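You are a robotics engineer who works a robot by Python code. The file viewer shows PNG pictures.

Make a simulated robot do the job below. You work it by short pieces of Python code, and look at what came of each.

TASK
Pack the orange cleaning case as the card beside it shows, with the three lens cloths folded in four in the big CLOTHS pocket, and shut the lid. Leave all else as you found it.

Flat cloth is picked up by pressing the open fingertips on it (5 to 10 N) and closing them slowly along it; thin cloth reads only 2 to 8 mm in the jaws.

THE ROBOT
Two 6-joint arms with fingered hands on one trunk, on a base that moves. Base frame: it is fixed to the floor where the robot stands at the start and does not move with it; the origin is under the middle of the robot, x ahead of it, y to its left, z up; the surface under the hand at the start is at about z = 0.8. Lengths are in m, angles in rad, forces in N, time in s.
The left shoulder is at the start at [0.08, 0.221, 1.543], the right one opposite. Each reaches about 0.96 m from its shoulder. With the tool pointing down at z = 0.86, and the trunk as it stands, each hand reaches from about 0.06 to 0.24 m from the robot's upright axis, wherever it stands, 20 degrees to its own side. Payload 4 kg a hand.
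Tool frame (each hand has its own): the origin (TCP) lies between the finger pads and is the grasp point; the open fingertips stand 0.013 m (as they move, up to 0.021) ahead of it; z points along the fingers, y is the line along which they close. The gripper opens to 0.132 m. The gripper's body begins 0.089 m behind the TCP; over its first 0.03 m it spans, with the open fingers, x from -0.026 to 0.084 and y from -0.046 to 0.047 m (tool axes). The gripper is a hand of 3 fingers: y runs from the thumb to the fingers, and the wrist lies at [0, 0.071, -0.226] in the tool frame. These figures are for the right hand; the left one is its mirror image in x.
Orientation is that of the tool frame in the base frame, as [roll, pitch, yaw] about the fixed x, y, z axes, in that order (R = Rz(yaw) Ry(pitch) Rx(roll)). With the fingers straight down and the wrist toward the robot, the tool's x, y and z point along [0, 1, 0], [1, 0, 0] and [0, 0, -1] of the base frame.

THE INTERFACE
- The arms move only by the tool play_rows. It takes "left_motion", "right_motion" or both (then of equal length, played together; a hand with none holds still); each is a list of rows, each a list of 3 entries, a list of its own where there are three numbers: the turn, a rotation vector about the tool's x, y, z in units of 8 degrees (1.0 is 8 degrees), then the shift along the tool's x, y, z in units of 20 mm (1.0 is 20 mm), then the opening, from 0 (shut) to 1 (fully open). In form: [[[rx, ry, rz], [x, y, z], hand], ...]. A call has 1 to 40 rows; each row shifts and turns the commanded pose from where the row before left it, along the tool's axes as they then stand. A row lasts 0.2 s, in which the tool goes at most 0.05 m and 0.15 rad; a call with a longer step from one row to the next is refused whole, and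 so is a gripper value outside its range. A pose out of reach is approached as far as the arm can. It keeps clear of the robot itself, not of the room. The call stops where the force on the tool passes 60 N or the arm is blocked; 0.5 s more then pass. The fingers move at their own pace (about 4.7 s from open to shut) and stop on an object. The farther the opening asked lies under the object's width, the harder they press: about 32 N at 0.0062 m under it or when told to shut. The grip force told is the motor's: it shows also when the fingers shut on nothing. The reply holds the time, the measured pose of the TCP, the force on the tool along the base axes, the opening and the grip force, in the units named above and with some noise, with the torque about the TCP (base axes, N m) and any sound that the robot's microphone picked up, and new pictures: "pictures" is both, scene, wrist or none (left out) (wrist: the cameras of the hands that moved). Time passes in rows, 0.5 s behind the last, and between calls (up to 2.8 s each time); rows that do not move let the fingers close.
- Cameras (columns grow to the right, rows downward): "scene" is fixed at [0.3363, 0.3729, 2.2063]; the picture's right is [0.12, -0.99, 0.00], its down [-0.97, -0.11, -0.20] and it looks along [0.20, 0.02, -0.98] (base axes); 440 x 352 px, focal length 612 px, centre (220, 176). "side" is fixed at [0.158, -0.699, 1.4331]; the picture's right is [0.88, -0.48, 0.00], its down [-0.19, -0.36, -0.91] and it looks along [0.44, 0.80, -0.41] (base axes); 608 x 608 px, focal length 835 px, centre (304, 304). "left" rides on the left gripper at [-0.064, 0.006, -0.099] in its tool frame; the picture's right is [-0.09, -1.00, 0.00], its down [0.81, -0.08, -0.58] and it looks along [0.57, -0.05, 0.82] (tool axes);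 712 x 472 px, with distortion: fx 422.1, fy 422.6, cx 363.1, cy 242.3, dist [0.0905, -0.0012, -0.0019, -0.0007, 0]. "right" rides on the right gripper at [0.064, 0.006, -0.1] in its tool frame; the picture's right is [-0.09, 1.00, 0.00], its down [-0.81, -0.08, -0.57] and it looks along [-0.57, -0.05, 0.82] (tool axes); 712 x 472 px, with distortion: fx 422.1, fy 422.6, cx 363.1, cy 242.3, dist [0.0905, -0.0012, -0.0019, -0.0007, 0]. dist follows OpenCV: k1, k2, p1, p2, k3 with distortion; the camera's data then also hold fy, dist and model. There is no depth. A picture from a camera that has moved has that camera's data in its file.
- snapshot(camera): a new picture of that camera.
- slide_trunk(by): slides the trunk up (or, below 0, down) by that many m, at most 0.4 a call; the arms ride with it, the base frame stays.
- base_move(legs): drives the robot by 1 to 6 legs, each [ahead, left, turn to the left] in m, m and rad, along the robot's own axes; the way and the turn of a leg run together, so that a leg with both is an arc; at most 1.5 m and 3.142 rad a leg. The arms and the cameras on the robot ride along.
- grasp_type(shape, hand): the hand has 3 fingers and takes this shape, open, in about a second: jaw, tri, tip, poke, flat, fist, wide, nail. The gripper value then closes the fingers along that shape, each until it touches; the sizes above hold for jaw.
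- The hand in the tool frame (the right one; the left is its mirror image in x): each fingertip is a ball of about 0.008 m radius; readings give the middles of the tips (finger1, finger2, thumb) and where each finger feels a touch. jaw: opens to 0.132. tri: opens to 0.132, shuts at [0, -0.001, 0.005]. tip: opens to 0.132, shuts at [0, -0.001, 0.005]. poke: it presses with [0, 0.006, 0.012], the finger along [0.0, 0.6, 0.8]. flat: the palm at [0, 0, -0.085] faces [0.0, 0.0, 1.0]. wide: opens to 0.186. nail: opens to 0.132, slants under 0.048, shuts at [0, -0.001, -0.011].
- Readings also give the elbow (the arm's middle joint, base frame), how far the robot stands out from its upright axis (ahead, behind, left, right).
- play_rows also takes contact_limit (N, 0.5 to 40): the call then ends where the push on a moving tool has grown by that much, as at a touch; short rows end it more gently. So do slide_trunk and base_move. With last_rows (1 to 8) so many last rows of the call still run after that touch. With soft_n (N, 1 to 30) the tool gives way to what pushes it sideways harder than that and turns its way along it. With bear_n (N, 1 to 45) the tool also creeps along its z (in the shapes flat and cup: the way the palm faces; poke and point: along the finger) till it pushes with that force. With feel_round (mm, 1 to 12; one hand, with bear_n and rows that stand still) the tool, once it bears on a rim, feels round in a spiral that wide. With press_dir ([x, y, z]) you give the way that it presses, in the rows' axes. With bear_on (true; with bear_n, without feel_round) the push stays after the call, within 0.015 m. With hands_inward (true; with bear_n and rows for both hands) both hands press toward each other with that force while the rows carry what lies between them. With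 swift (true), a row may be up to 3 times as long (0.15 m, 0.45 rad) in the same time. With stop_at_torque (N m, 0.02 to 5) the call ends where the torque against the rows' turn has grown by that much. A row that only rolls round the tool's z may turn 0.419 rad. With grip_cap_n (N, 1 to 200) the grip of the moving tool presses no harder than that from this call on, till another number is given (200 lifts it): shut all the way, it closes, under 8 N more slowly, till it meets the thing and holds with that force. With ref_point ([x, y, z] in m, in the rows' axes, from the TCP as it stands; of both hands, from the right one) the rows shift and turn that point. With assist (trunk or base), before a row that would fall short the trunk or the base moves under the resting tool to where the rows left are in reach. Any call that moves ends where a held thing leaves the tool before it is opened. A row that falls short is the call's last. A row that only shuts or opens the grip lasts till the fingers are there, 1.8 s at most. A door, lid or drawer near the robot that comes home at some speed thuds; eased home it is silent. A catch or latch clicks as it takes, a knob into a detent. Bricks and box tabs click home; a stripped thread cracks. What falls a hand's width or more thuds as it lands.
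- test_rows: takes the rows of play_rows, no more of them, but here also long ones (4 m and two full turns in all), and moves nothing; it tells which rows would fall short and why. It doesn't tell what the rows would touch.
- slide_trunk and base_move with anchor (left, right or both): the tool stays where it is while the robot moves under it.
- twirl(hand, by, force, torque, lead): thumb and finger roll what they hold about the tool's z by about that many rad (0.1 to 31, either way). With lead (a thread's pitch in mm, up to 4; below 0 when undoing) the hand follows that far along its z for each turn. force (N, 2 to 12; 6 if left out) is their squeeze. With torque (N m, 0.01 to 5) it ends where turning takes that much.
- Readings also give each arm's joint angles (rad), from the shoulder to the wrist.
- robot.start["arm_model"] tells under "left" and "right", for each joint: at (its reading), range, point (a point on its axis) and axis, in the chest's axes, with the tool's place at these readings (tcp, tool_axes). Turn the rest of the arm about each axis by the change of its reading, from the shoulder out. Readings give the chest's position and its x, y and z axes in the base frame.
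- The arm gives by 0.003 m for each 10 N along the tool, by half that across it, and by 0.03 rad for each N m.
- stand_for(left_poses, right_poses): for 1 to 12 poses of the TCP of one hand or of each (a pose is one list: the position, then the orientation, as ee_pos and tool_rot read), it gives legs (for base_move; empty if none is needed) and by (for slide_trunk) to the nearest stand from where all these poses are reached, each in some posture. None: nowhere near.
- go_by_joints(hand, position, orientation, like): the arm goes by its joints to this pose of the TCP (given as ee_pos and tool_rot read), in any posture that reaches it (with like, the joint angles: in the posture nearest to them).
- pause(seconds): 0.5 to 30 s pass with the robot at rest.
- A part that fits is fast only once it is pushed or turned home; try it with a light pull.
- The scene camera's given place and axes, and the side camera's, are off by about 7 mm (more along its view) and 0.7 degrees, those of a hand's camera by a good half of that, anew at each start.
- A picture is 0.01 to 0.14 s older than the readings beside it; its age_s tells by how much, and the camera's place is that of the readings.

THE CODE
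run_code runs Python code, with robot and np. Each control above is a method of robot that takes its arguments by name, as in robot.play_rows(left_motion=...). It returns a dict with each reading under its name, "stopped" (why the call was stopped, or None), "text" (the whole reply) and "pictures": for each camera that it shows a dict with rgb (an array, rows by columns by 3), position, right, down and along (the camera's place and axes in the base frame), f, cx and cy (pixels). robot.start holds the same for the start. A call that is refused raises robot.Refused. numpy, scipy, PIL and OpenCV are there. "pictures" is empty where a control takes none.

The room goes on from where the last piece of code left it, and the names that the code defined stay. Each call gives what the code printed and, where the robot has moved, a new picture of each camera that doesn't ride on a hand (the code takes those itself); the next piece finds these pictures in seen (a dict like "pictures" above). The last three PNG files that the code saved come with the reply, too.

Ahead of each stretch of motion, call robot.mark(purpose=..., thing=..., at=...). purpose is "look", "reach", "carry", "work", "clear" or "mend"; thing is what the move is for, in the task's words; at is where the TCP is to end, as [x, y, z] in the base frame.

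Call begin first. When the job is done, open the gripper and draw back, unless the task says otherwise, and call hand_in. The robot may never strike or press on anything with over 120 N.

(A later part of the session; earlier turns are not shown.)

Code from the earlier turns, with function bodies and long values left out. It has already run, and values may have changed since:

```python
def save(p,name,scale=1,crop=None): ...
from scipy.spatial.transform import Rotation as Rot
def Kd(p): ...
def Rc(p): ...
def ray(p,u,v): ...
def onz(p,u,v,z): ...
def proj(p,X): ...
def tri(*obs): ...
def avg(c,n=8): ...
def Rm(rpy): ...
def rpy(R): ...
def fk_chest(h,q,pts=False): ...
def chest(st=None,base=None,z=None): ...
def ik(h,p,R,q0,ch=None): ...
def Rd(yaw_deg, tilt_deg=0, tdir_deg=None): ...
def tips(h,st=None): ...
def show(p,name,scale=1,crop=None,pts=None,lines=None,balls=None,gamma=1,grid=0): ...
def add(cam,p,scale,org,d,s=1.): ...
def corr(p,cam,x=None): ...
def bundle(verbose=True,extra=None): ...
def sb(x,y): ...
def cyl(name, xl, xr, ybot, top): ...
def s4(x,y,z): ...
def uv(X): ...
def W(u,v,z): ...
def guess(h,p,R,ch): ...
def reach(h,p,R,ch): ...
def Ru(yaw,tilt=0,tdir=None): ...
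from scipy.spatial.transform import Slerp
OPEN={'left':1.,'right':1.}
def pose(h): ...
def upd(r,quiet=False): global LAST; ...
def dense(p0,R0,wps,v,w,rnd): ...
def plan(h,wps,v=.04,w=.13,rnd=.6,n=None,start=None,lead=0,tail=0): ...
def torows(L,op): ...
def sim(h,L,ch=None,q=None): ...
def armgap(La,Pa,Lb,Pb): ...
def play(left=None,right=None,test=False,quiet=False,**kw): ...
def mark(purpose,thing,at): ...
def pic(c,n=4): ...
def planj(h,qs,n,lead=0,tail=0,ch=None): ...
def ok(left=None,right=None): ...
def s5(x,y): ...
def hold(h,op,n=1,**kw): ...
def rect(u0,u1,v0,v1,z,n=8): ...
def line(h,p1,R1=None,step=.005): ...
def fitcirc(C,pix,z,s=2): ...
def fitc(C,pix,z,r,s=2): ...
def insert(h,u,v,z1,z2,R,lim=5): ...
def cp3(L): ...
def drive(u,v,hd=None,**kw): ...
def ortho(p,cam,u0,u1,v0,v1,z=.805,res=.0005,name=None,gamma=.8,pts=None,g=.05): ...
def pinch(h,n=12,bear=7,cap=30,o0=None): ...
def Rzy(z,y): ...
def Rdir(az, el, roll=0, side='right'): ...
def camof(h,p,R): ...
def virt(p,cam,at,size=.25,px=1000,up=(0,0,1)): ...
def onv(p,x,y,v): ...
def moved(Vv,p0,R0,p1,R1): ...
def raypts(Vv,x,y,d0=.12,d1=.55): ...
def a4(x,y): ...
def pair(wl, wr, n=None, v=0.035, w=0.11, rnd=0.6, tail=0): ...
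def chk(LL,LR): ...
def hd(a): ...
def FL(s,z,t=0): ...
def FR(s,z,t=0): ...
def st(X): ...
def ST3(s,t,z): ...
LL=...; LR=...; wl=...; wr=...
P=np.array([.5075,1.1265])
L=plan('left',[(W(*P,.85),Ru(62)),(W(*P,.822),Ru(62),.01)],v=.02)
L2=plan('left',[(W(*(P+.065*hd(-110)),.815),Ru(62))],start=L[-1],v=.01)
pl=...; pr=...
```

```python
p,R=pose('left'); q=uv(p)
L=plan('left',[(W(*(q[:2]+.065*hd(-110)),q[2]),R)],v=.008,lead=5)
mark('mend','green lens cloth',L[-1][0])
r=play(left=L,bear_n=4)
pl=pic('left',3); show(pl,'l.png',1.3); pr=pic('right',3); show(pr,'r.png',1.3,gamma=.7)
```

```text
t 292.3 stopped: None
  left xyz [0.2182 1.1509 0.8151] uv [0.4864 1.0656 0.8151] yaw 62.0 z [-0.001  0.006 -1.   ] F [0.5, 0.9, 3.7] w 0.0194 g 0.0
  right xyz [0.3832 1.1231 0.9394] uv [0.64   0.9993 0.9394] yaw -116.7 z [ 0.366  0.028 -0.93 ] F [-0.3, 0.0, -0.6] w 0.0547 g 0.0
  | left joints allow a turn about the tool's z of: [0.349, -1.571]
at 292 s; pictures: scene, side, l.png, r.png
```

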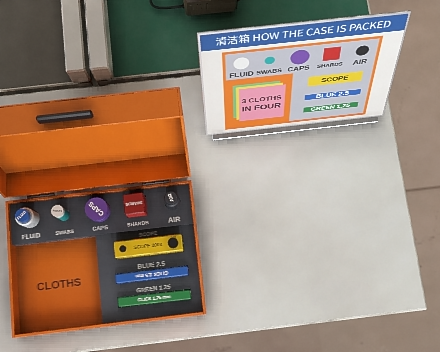

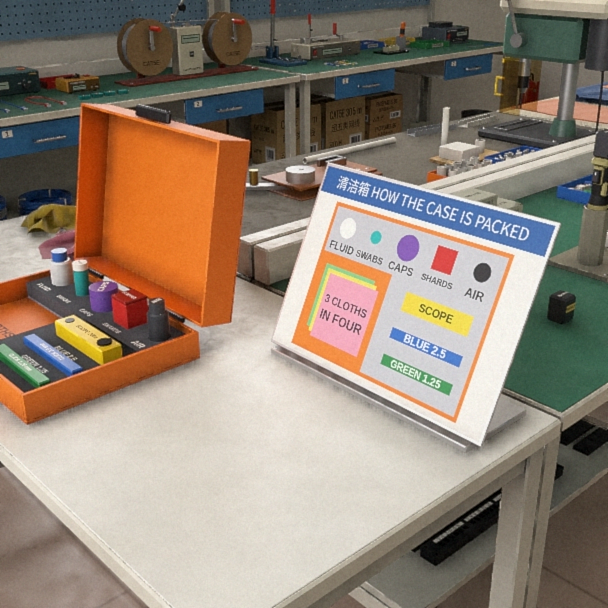

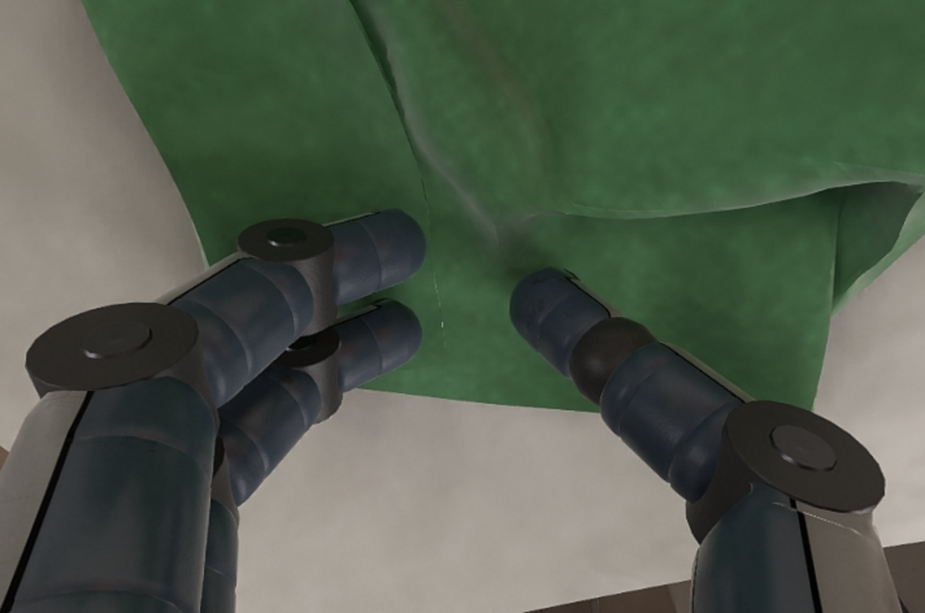

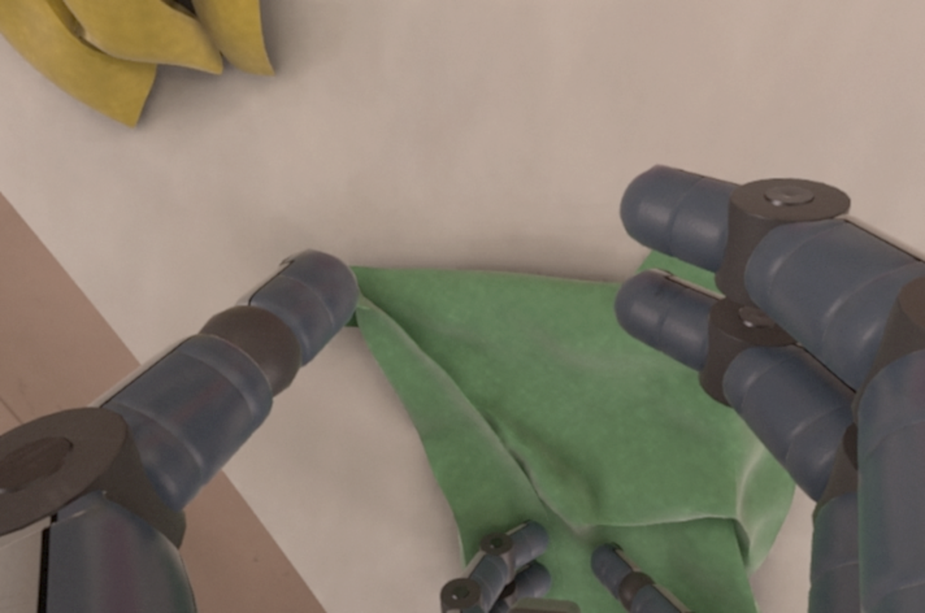

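```python
def wipe(h,o1,fixed='thumb',bear=4,do=.035,lead=0):
    p,R=pose(h); o0=OPEN[h]; n=int(np.ceil((o1-o0)/do)); op=np.r_[[o0]*lead,np.linspace(o0,o1,n+1)[1:]]
    sg={'thumb':1,'fingers':-1,None:0}[fixed]; y=R[:,1]*[1,1,0]; y/=np.linalg.norm(y)
    L=[(p,R)]+[(p+sg*y*(o-o0)*.066,R) for o in op]
    return L,op
L,op=wipe('left',.95); sim('left',L)
if ok((L,op)):
    mark('mend','green lens cloth',L[-1][0])
    r=play(left=(L,op),bear_n=4)
    pl=pic('left',3); show(pl,'l.png',1.3); pr=pic('right',3); show(pr,'r.png',1.3,gamma=.7)
```

```text
left rows 24 maxerr 0.0000 minmargin 0.17 at 24 min elbow 1.27 q [ 0.01  0.24  0.    1.27  0.62 -1.84  1.13]
t 297.7 stopped: None
  left xyz [0.2315 1.202  0.8159] uv [0.5115 1.1121 0.8159] yaw 62.0 z [ 0.001  0.003 -1.   ] F [-0.3, 0.1, 12.5] w 0.1235 g 10.2
  right xyz [0.3828 1.1228 0.9397] uv [0.6396 0.9991 0.9397] yaw -116.7 z [ 0.366  0.028 -0.93 ] F [-0.4, 0.0, -0.6] w 0.0547 g 0.1
  | left_touch: [-, -, [-0.0003, -0.0605, 0.0161]]
  | left joints allow a turn about the tool's z of: [0.349, -1.745]
at 299 s; pictures: scene, side, l.png, r.png
```

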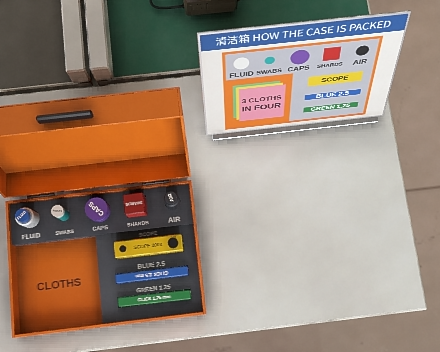

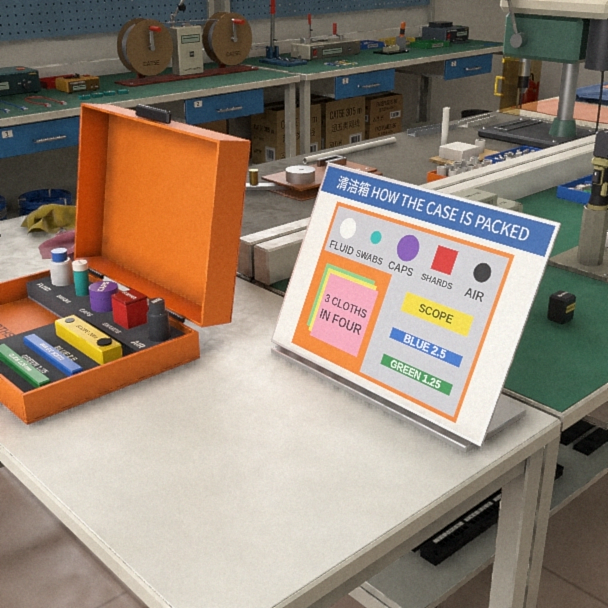

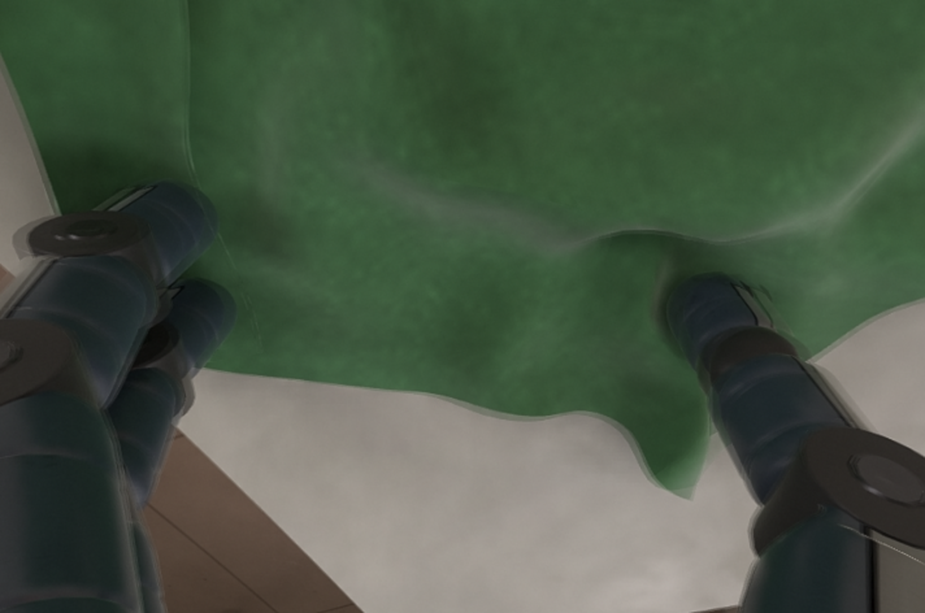

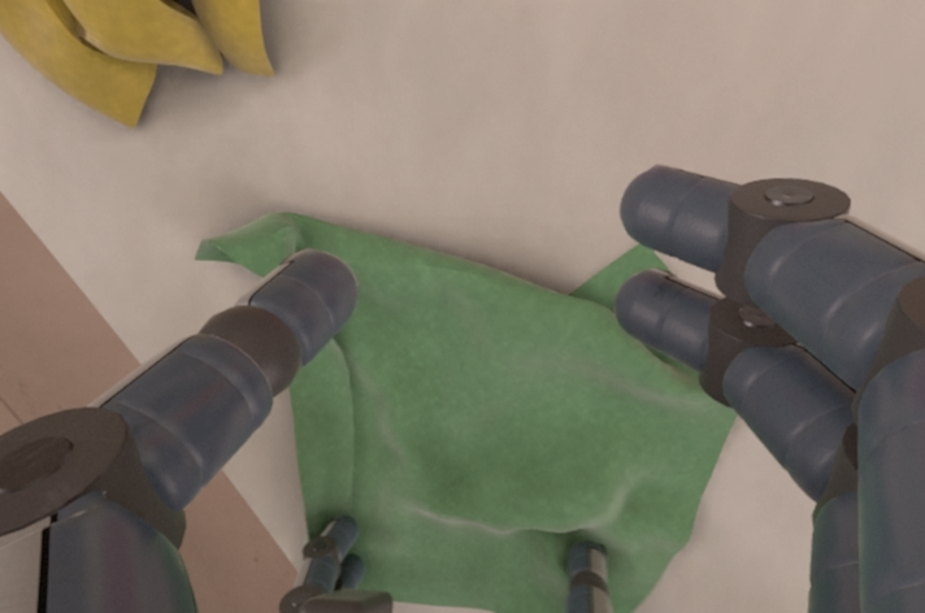

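```python
pl=pic('left',3); pr=pic('right',5)
ortho(pr,'right',.40,.76,.86,1.22,z=.808,res=.0004,name='b.png',gamma=.8); show(pl,'l.png',1.4,gamma=.6)
show(pr,'r.png',5,crop=(130,130,330,290),gamma=.7,grid=20)
p,R=pose('left'); print(((tips('left')-p)@R).round(4))
```

```text
[[-0.012   0.0638  0.0082]
 [ 0.0116  0.0628  0.0081]
 [ 0.0002 -0.0607  0.007 ]]
at 299 s; pictures: b.png, l.png, r.png
```

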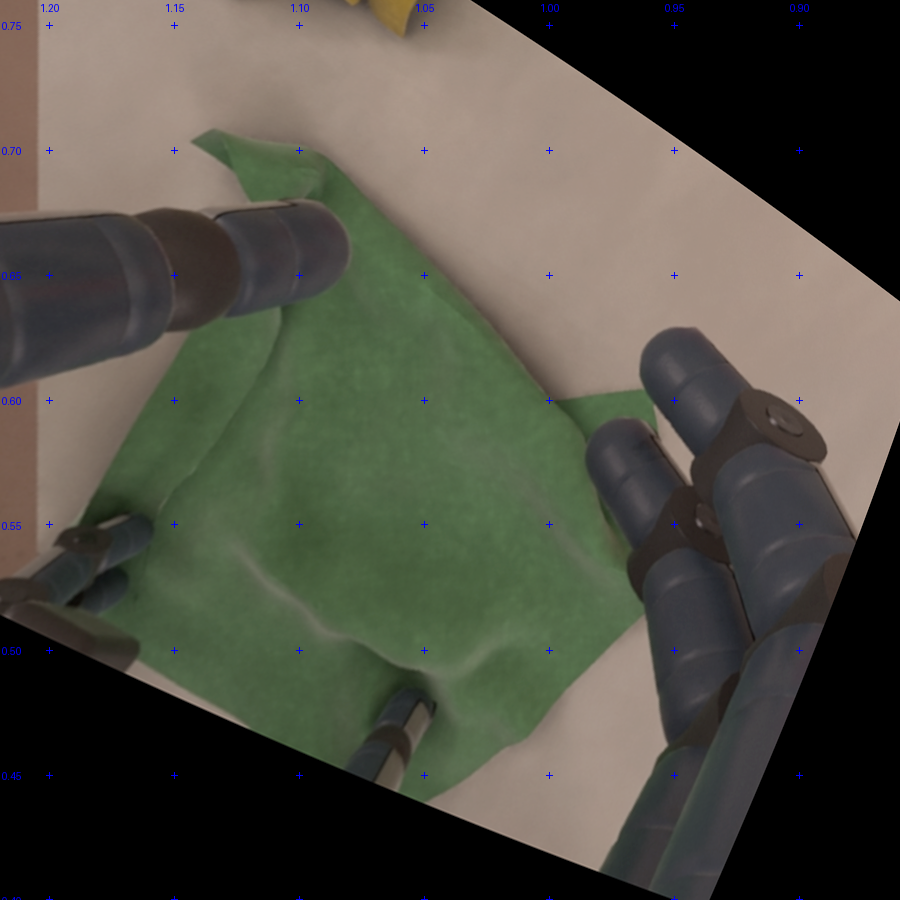

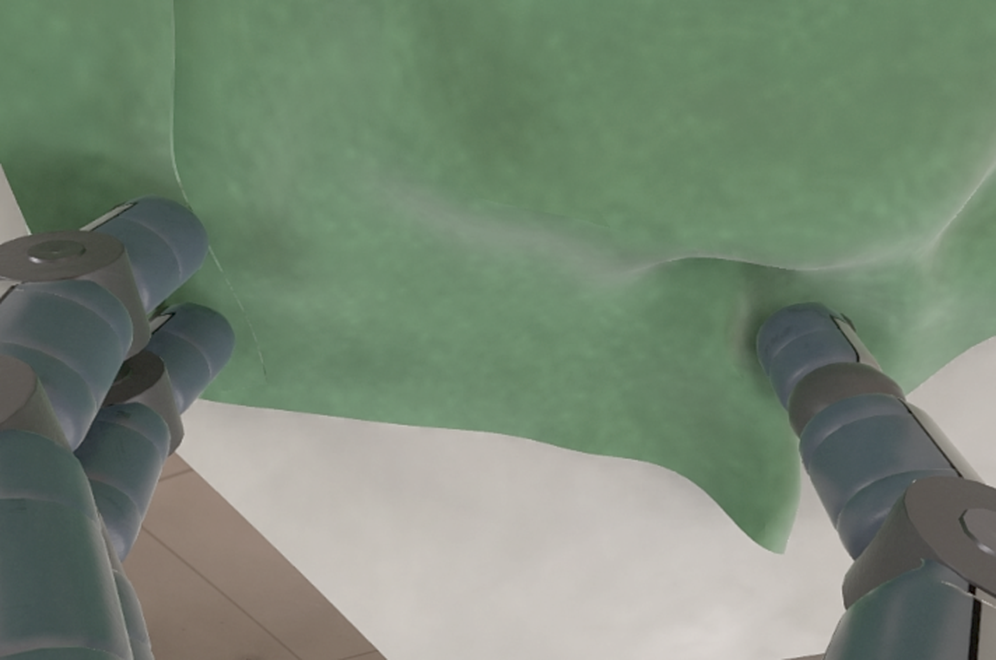

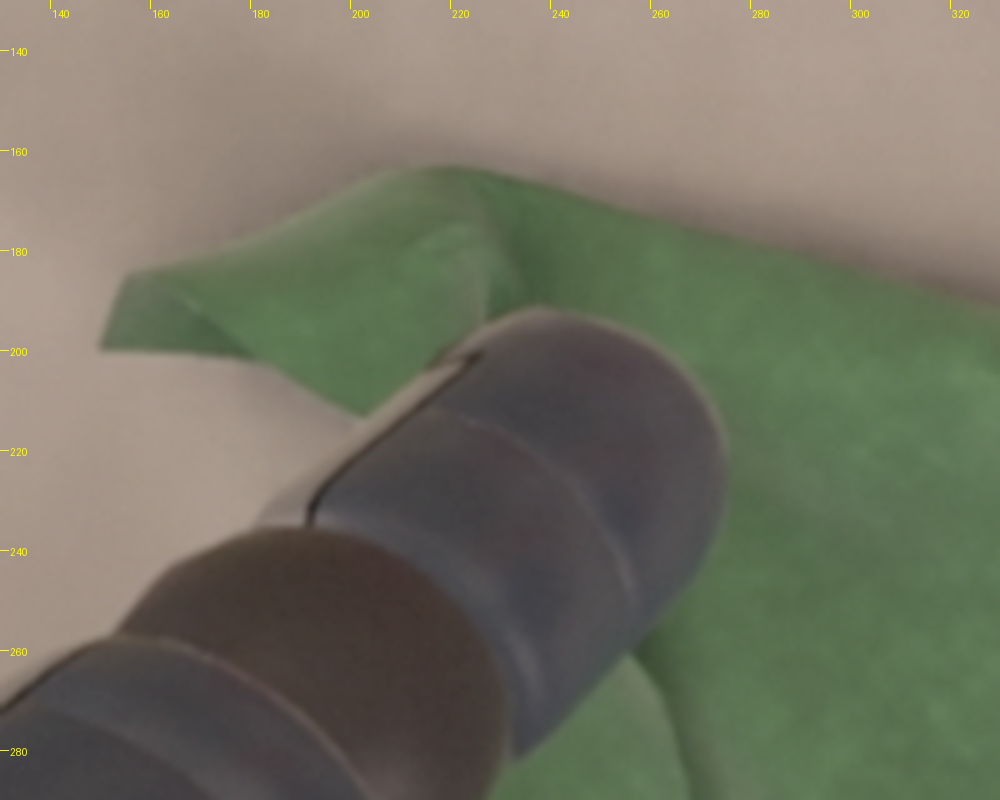

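```python
def at_fingers(P,R,o): return np.array(P)-R@np.array([0,.008+o*.066,.005])
def at_thumb(P,R,o): return np.array(P)-R@np.array([0,-.009-o*.066,.004])
R1=Ru(-98,18,82); F1=W(.583,.973,.811)
L=plan('right',[(at_fingers(F1+[0,0,.035],R1,.42),R1),(at_fingers(F1+[0,0,.008],R1,.42),R1,.01)],v=.02)
p_,R_=pose('left'); chk([(p_,R_)]*len(L),L)
if ok(right=L):
    mark('mend','green lens cloth',L[-1][0])
    r=play(right=L)
    pr=pic('right',3); show(pr,'r.png',1.4,gamma=.7); ortho(pr,'right',.44,.68,.88,1.12,z=.805,res=.0003,name='b.png',gamma=.8,pts=[uv(t) for t in tips('right')])
```

```text
left rows 10 maxerr 0.0000 minmargin 0.17 at 0 min elbow 1.26 q [ 0.01  0.24  0.    1.26  0.62 -1.84  1.13]
right rows 10 maxerr 0.0000 minmargin 0.68 at 0 min elbow 1.00 q [-0.28  0.39  0.    1.    1.03 -1.12  1.65]
armgap 0.131 tcp dist 0.133..0.211
t 301.0 stopped: None
  left xyz [0.2307 1.2023 0.8141] uv [0.5108 1.1126 0.8141] yaw 62.1 z [-0.001  0.004 -1.   ] F [0.0, -0.1, 5.1] w 0.117 g 0.9
  right xyz [0.3314 1.1166 0.8347] uv [0.5882 1.0053 0.8347] yaw -98.1 z [-0.024  0.311 -0.95 ] F [-0.1, 0.0, -0.2] w 0.0547 g 0.0
  | right joints allow a turn about the tool's z of: [0.873, -1.571]
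at 301 s; pictures: scene, side, r.png, b.png
```

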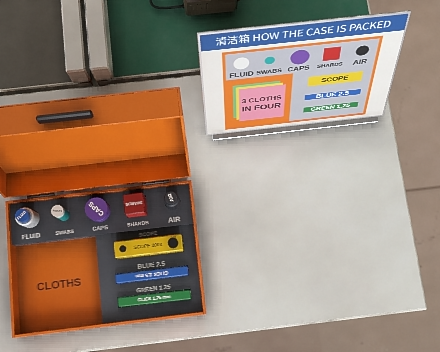

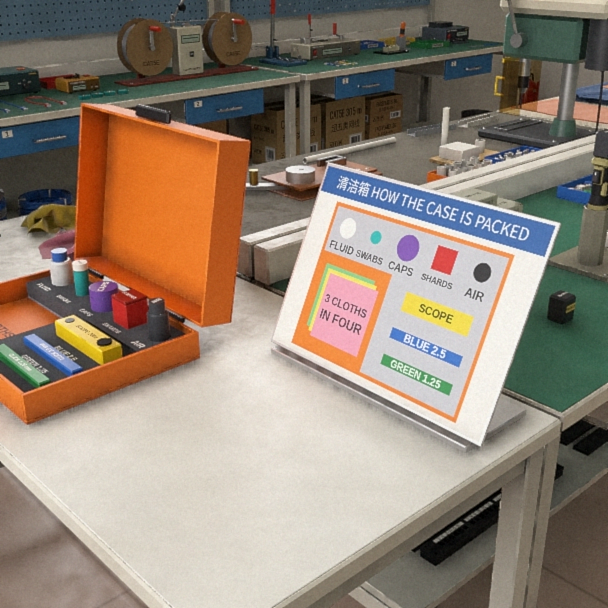

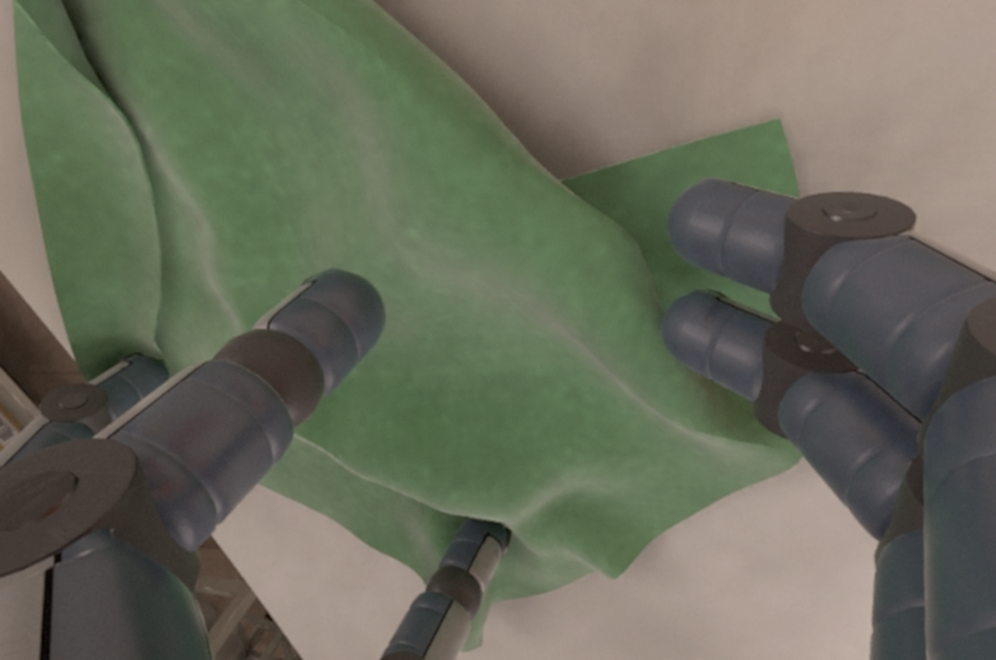

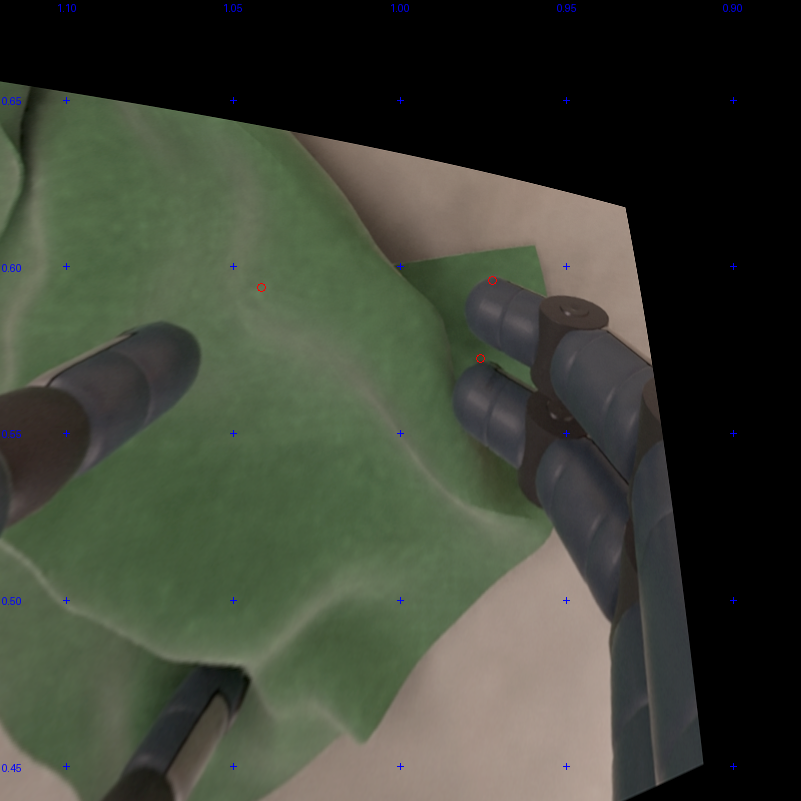

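```python
F1=W(.581,.968,.811)
L=plan('right',[(at_fingers(F1,R1,.42),R1)],v=.008); play(right=L,quiet=True)
hold('right',.42,3,bear_n=3.5)
p,R=pose('right'); F=p+R@np.array([0,.008+.42*.066,.005]); print(uv(F))
R2=Ru(-120,18,60); F2=F+W(*(.06*hd(-77)),0)
sl=Slerp([0,1],Rot.from_matrix([R,R2])); L=[(at_fingers(F+(F2-F)*s,sl(s).as_matrix(),.42),sl(s).as_matrix()) for s in np.linspace(0,1,11)]
if ok(right=L):
    mark('mend','green lens cloth',L[-1][0])
    r=play(right=L,bear_n=3.5)
    pr=pic('right',3); show(pr,'r.png',1.4,gamma=.7); pl=pic('left',3); show(pl,'l.png',1.2,gamma=.6)
```

```text
t 303.0 stopped: None
  left xyz [0.2306 1.2022 0.8141] uv [0.5107 1.1125 0.8141] yaw 62.0 z [-0.001  0.004 -1.   ] F [0.2, -0.2, 4.8] w 0.117 g 0.7
  right xyz [0.3303 1.1111 0.8256] uv [0.5858 1.0002 0.8256] yaw -97.8 z [-0.033  0.299 -0.954] F [0.4, -1.3, 3.6] w 0.0547 g 0.0
  | left_mean force: [0.18, -0.23, 4.78]
  | right_mean force: [0.3, -0.93, 1.92]
  | right joints allow a turn about the tool's z of: [0.873, -1.222]
[0.5814 0.968  0.8101]
t 305.7 stopped: None
  left xyz [0.2305 1.2022 0.8142] uv [0.5106 1.1125 0.8142] yaw 62.0 z [ 0.001  0.003 -1.   ] F [0.9, -0.8, 4.2] w 0.1171 g 0.8
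  right xyz [0.3698 1.0598 0.826 ] uv [0.6119 0.941  0.826 ] yaw -119.8 z [ 0.085  0.296 -0.952] F [-0.6, 2.4, 11.3] w 0.0549 g 0.0
  | right joints allow a turn about the tool's z of: [0.698, -5.411]
at 306 s; pictures: scene, side, r.png, l.png
```

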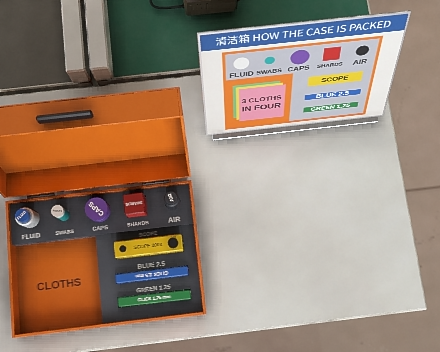

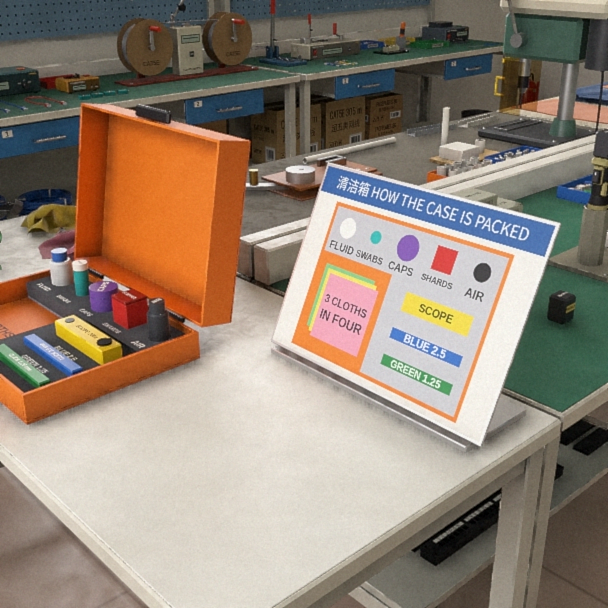

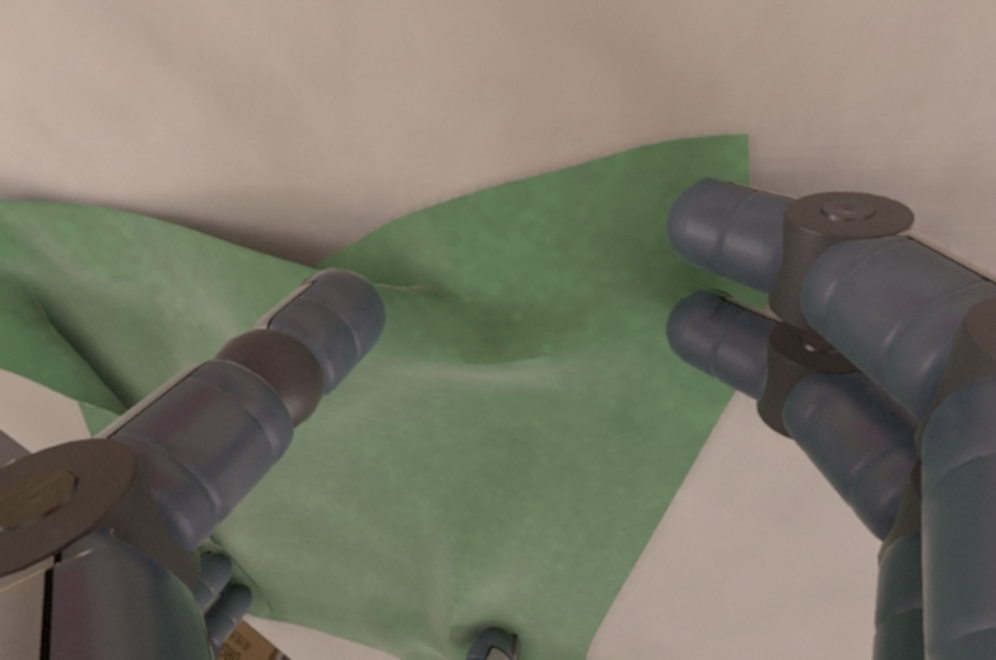

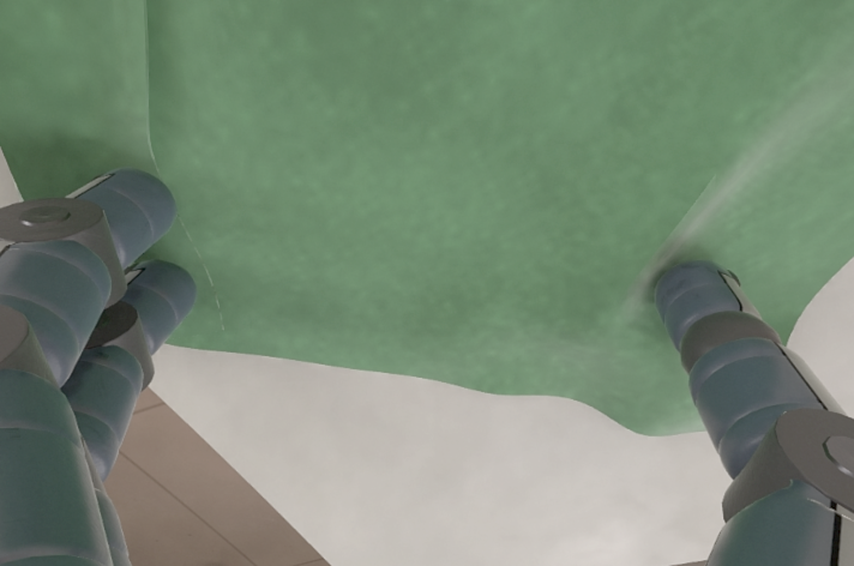

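```python
p,R=pose('left'); q=uv(p)
L=plan('left',[(W(q[0],q[1],.845),R,.012),(W(.475,1.06,.885),Ru(62,8,-20))],v=.015); sim('left',L)
op=np.r_[[.9]*2,np.maximum(.9-.045*np.arange(1,len(L)-2),.42)]
if ok((L,op)):
    mark('reach','green lens cloth',W(.46,1.06,.815))
    r=play(left=(L,op))
    pr=pic('right',3); pl=pic('left',3); show(pl,'l.png',1.4,gamma=.6)
    ortho(pl,'left',.36,.64,.94,1.22,z=.805,res=.0003,name='a.png',gamma=.65); ortho(pr,'right',.40,.76,.86,1.22,z=.806,res=.0004,name='b.png',gamma=.8)
```

```text
left rows 11 maxerr 0.0000 minmargin 0.10 at 5 min elbow 1.26 q [-0.09  0.06  0.    1.7   0.7  -1.87  1.29]
t 309.0 stopped: None
  left xyz [0.2079 1.1423 0.8834] uv [0.4744 1.0597 0.8834] yaw 62.2 z [ 0.138 -0.017 -0.99 ] F [0.0, 0.6, -0.3] w 0.0644 g 0.0
  right xyz [0.3699 1.0586 0.8257] uv [0.6117 0.9398 0.8257] yaw -119.9 z [ 0.082  0.292 -0.953] F [-0.8, -0.7, 11.3] w 0.0557 g 0.1
  | left joints allow a turn about the tool's z of: [0.175, -1.571]
at 309 s; pictures: scene, side, l.png, a.png, b.png
```

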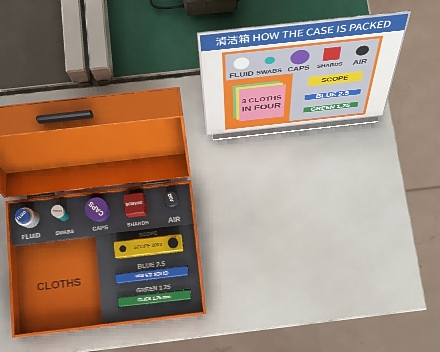

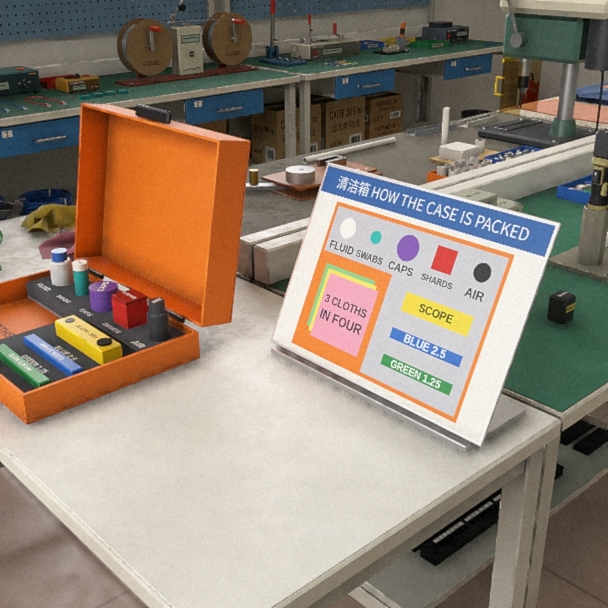

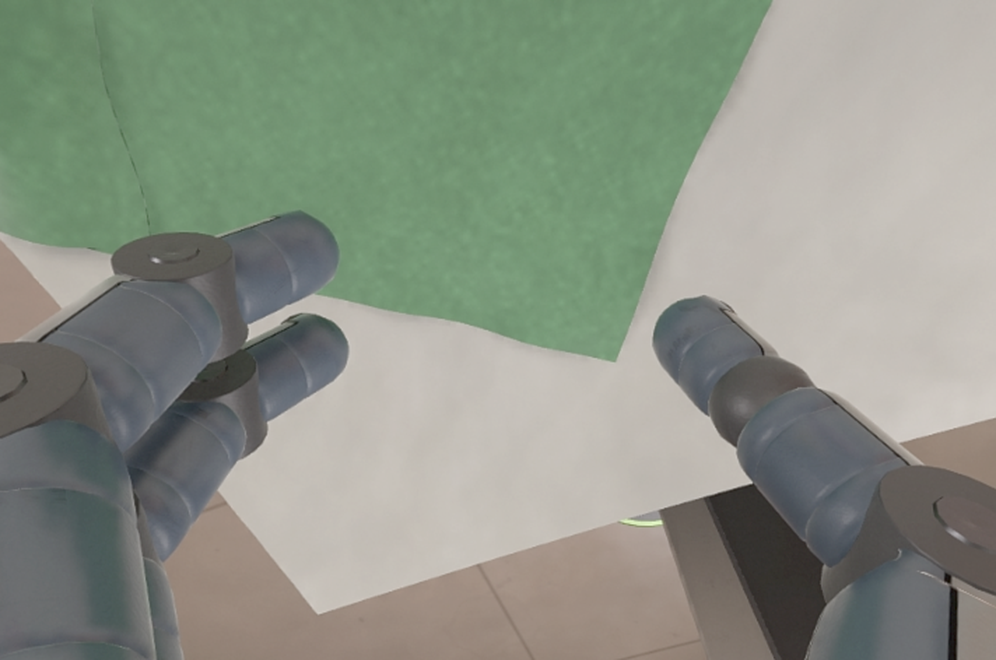

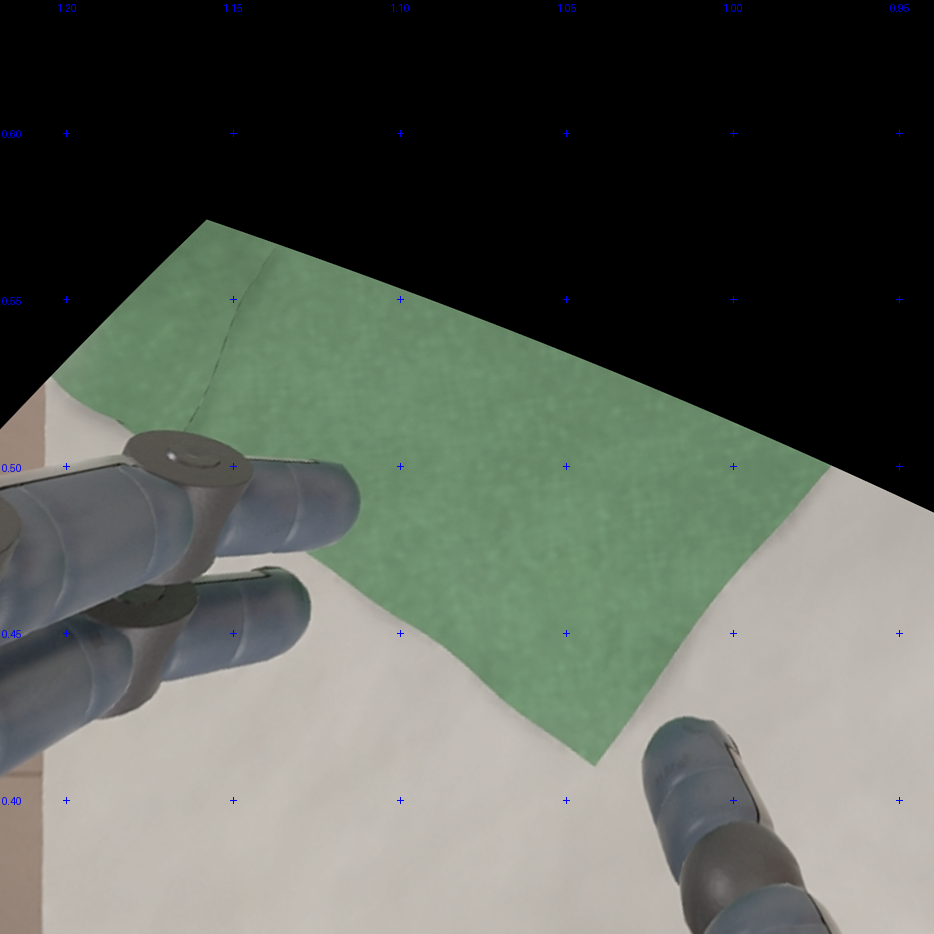

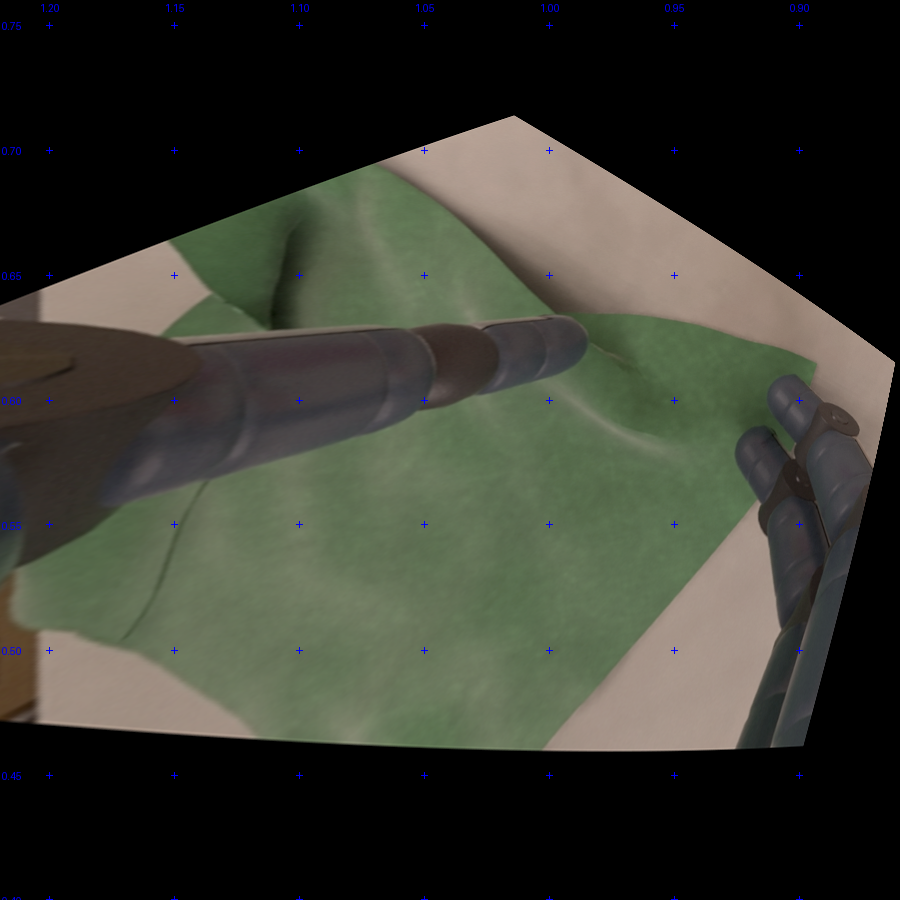

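```python
D=np.array([.410,1.042]); PL=D+.046*hd(54)+.023*hd(-36)
p,R=pose('right'); F=p+R@np.array([0,.008+.42*.066,.005]); print(uv(F),[uv(t) for t in tips('right')])
R2=Ru(-117); pR=at_fingers(F+[0,0,.002],R2,.42); print(uv(pR),np.linalg.norm(uv(pR)[:2]-PL))
n=9
LL=plan('left',[(W(*PL,.84),Ru(55)),(W(*PL,.816),Ru(55),.01)],v=.02,n=n)
sl=Slerp([0,1],Rot.from_matrix([R,R2])); ss=np.linspace(0,1,n+1)
LR=[(at_fingers(F+[0,0,.002*min(1,3*s)],sl(s).as_matrix(),.42),sl(s).as_matrix()) for s in ss]
chk(LL,LR)
if ok((LL,.42),(LR,.42)):
    mark('reach','green lens cloth',LL[-1][0])
    r=play((LL,.42),(LR,.42))
    pr=pic('right',2); pl=pic('left',2); show(pl,'l.png',1,gamma=.6); show(pr,'r.png',1.2,gamma=.7)
```

```text
[0.5955 0.9116 0.8101] [array([0.606 , 0.9052, 0.8106]), array([0.585 , 0.9173, 0.8104]), array([0.6303, 0.9715, 0.8331])]
[0.6117 0.9435 0.8171] 0.19823767683613847
left rows 9 maxerr 0.0000 minmargin 0.09 at 4 min elbow 1.44 q [-0.11  0.11  0.    1.44  0.63 -1.88  1.15]
right rows 9 maxerr 0.0000 minmargin 0.88 at 9 min elbow 0.99 q [-0.3   0.43  0.    0.99  0.59 -0.98  2.12]
armgap 0.186 tcp dist 0.191..0.199
t 311.2 stopped: None
  left xyz [0.1889 1.1435 0.8149] uv [0.4562 1.0654 0.8149] yaw 55.1 z [ 0.002 -0.    -1.   ] F [0.8, -0.2, 0.4] w 0.0555 g 0.0
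  right xyz [0.3697 1.0624 0.8161] uv [0.6124 0.9435 0.8161] yaw -117.2 z [ 0.005  0.008 -1.   ] F [0.3, 0.8, 7.1] w 0.0561 g 0.1
  | left joints allow a turn about the tool's z of: [0.175, -1.745]
  | right joints allow a turn about the tool's z of: [0.524, -1.047]
at 311 s; pictures: scene, side, l.png, r.png
```

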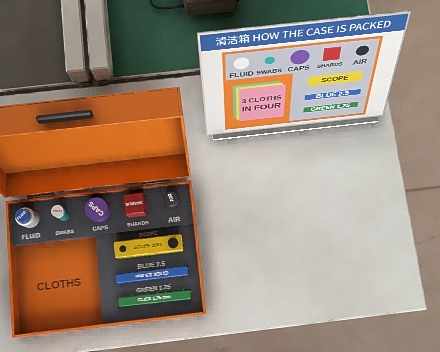

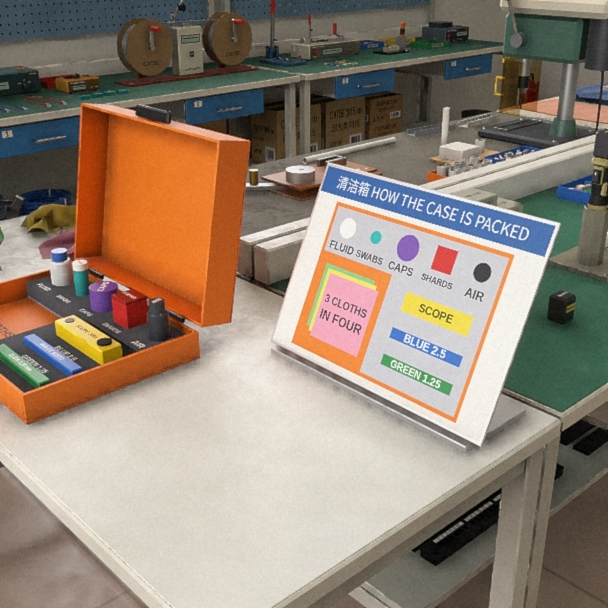

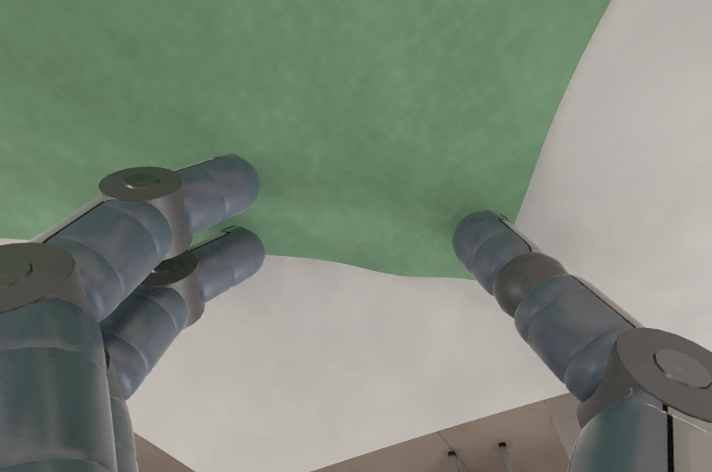

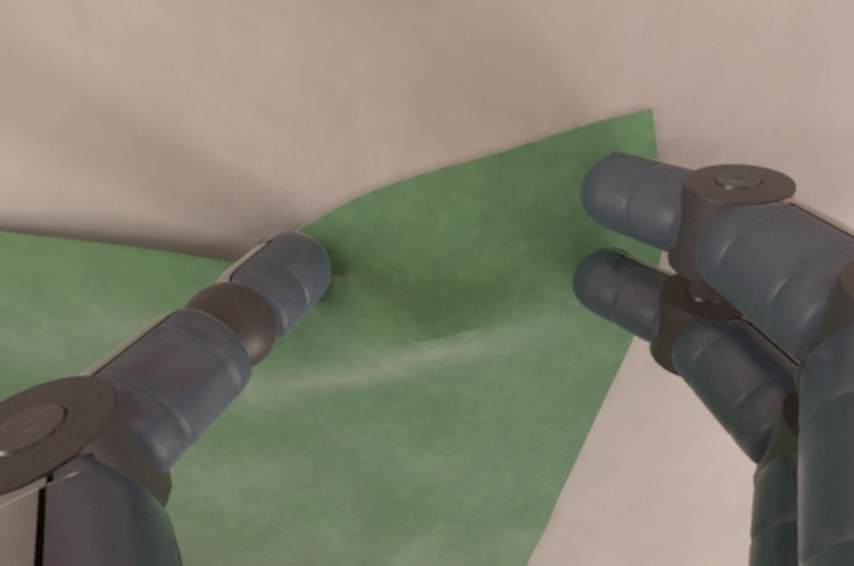

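```python
o1=.33; d=(.42-o1)*.066
pl_,Rl_=pose('left'); pr_,Rr_=pose('right'); up=np.array([0,0,1.])
LL=[(pl_,Rl_),(pl_+.002*up,Rl_),(pl_+.002*up-Rl_[:,1]*d/2,Rl_),(pl_+.002*up-Rl_[:,1]*d,Rl_),(pl_-Rl_[:,1]*d,Rl_)]
LR=[(pr_,Rr_),(pr_+.007*up,Rr_),(pr_+.007*up+Rr_[:,1]*d/2,Rr_),(pr_+.006*up+Rr_[:,1]*d,Rr_),(pr_+.002*up+Rr_[:,1]*d,Rr_)]
op=[.42,.375,o1,o1]
play((LL,op),(LR,op),quiet=True)
def pinch2(n=10,bear=7,cap=25,lead=4):
    a={}
    for h in ('left','right'):
        p,R=pose(h); op=np.r_[[OPEN[h]]*lead,np.linspace(OPEN[h],0,n+1)[1:],0,0]; a[h]=([(p,R)]*(len(op)+1),op)
    return play(**a,bear_n=bear,grip_cap_n=cap)
r=pinch2()
pr=pic('right',2); pl=pic('left',2); show(pl,'l.png',1.2,gamma=.6); show(pr,'r.png',1.2,gamma=.7)
```

```text
t 319.1 stopped: None
  left xyz [0.1874 1.1384 0.8121] uv [0.4535 1.0608 0.8121] yaw 55.1 z [ 0.003 -0.001 -1.   ] F [0.8, 0.4, 8.3] w 0.0072 g 24.7
  right xyz [0.3677 1.0558 0.8125] uv [0.6089 0.9376 0.8125] yaw -117.3 z [ 0.007  0.012 -1.   ] F [-1.0, -0.3, 6.9] w 0.0067 g 25.8
  | left_mean force: [0.59, 0.6, 6.65]
  | right_mean force: [-0.28, -0.38, 6.49]
  | left joints allow a turn about the tool's z of: [0.349, -1.745]
  | right joints allow a turn about the tool's z of: [0.524, -1.047]
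at 319 s; pictures: scene, side, l.png, r.png
```

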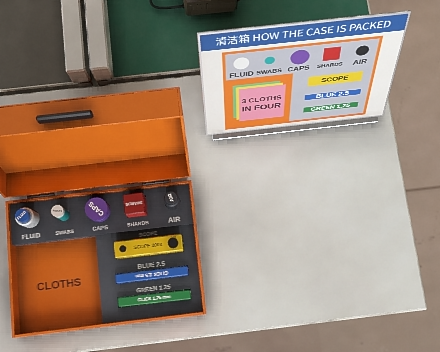

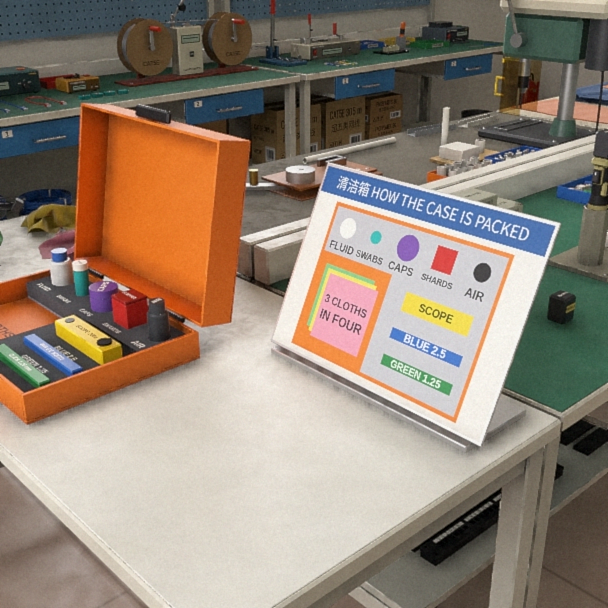

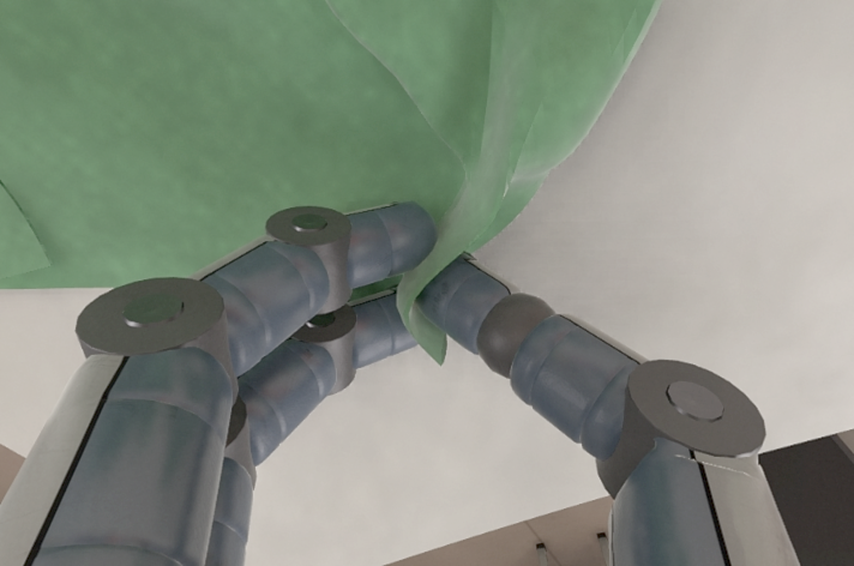

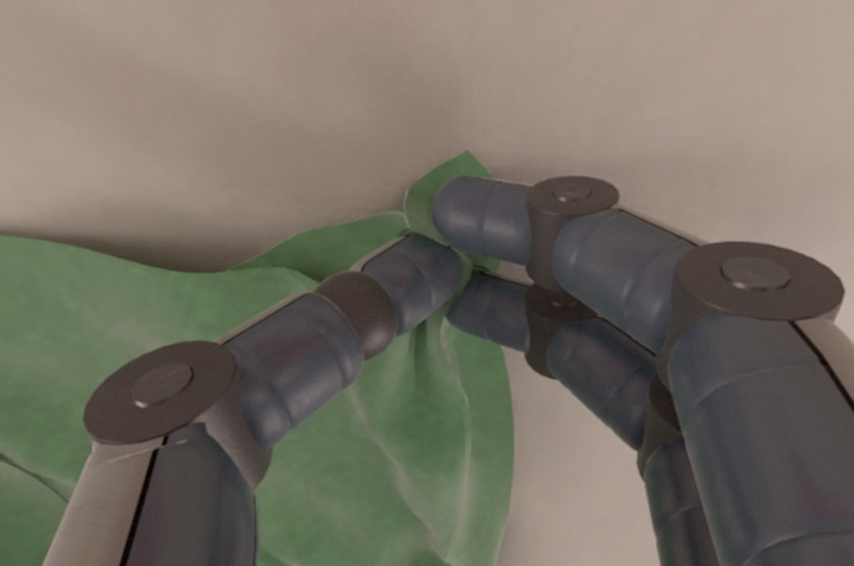

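```python
c0=np.array([.53,.98]); EH=66; e_=hd(EH); g_=hd(EH-90); half=.102
wl=[(W(.447,1.045,.86),Ru(57,4,57),.018),(FL(-.09,.97),Ru(63,14,63)),(FL(-.155,1.03),Ru(EH,20,EH))]
wr=[(W(.607,.922,.86),Ru(-120),.018),(FR(-.09,.97),Ru(-117,5,63)),(FR(-.155,1.03),Ru(EH-180,10,EH))]
LL,LR=pair(wl,wr,v=.025,w=.08); chk(LL,LR)
if ok(LL,LR):
    mark('work','green lens cloth',FL(-.155,1.03))
    r=play(LL,LR)
    pl=pic('left',2); show(pl,'l.png',1.2,gamma=.7); pr=pic('right',2); show(pr,'r.png',1.2,gamma=.7)
```

```text
left rows 16 maxerr 0.0000 minmargin -0.03 at 16 min elbow 1.43 q [-0.8   0.21  0.    1.98  0.37 -2.04  2.14]
right rows 16 maxerr 0.0000 minmargin 0.34 at 16 min elbow 1.01 q [ 0.07  0.23  0.    1.87  0.8  -1.67  2.2 ]
armgap 0.142 tcp dist 0.198..0.204
left hand would fall short: row 15 (row 15: joint 5 at its end (1 is at the shoulder); short by 0.008 m and 0.017 rad; no clear posture reaches the last pose from here; it does with the base -0.141 m ahead and 0.141 to the left; with assist the robot looks for a place from which the rows are in reach)
left fingertips at the last pose, as now bent (base frame): [[0.166, 0.949, 1.027], [0.142, 0.952, 1.026], [0.152, 0.939, 1.025]]
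right fingertips at the last pose, as now bent (base frame): [[0.365, 0.901, 1.024], [0.341, 0.906, 1.024], [0.355, 0.914, 1.027]]
at 319 s; pictures: scene, side
```

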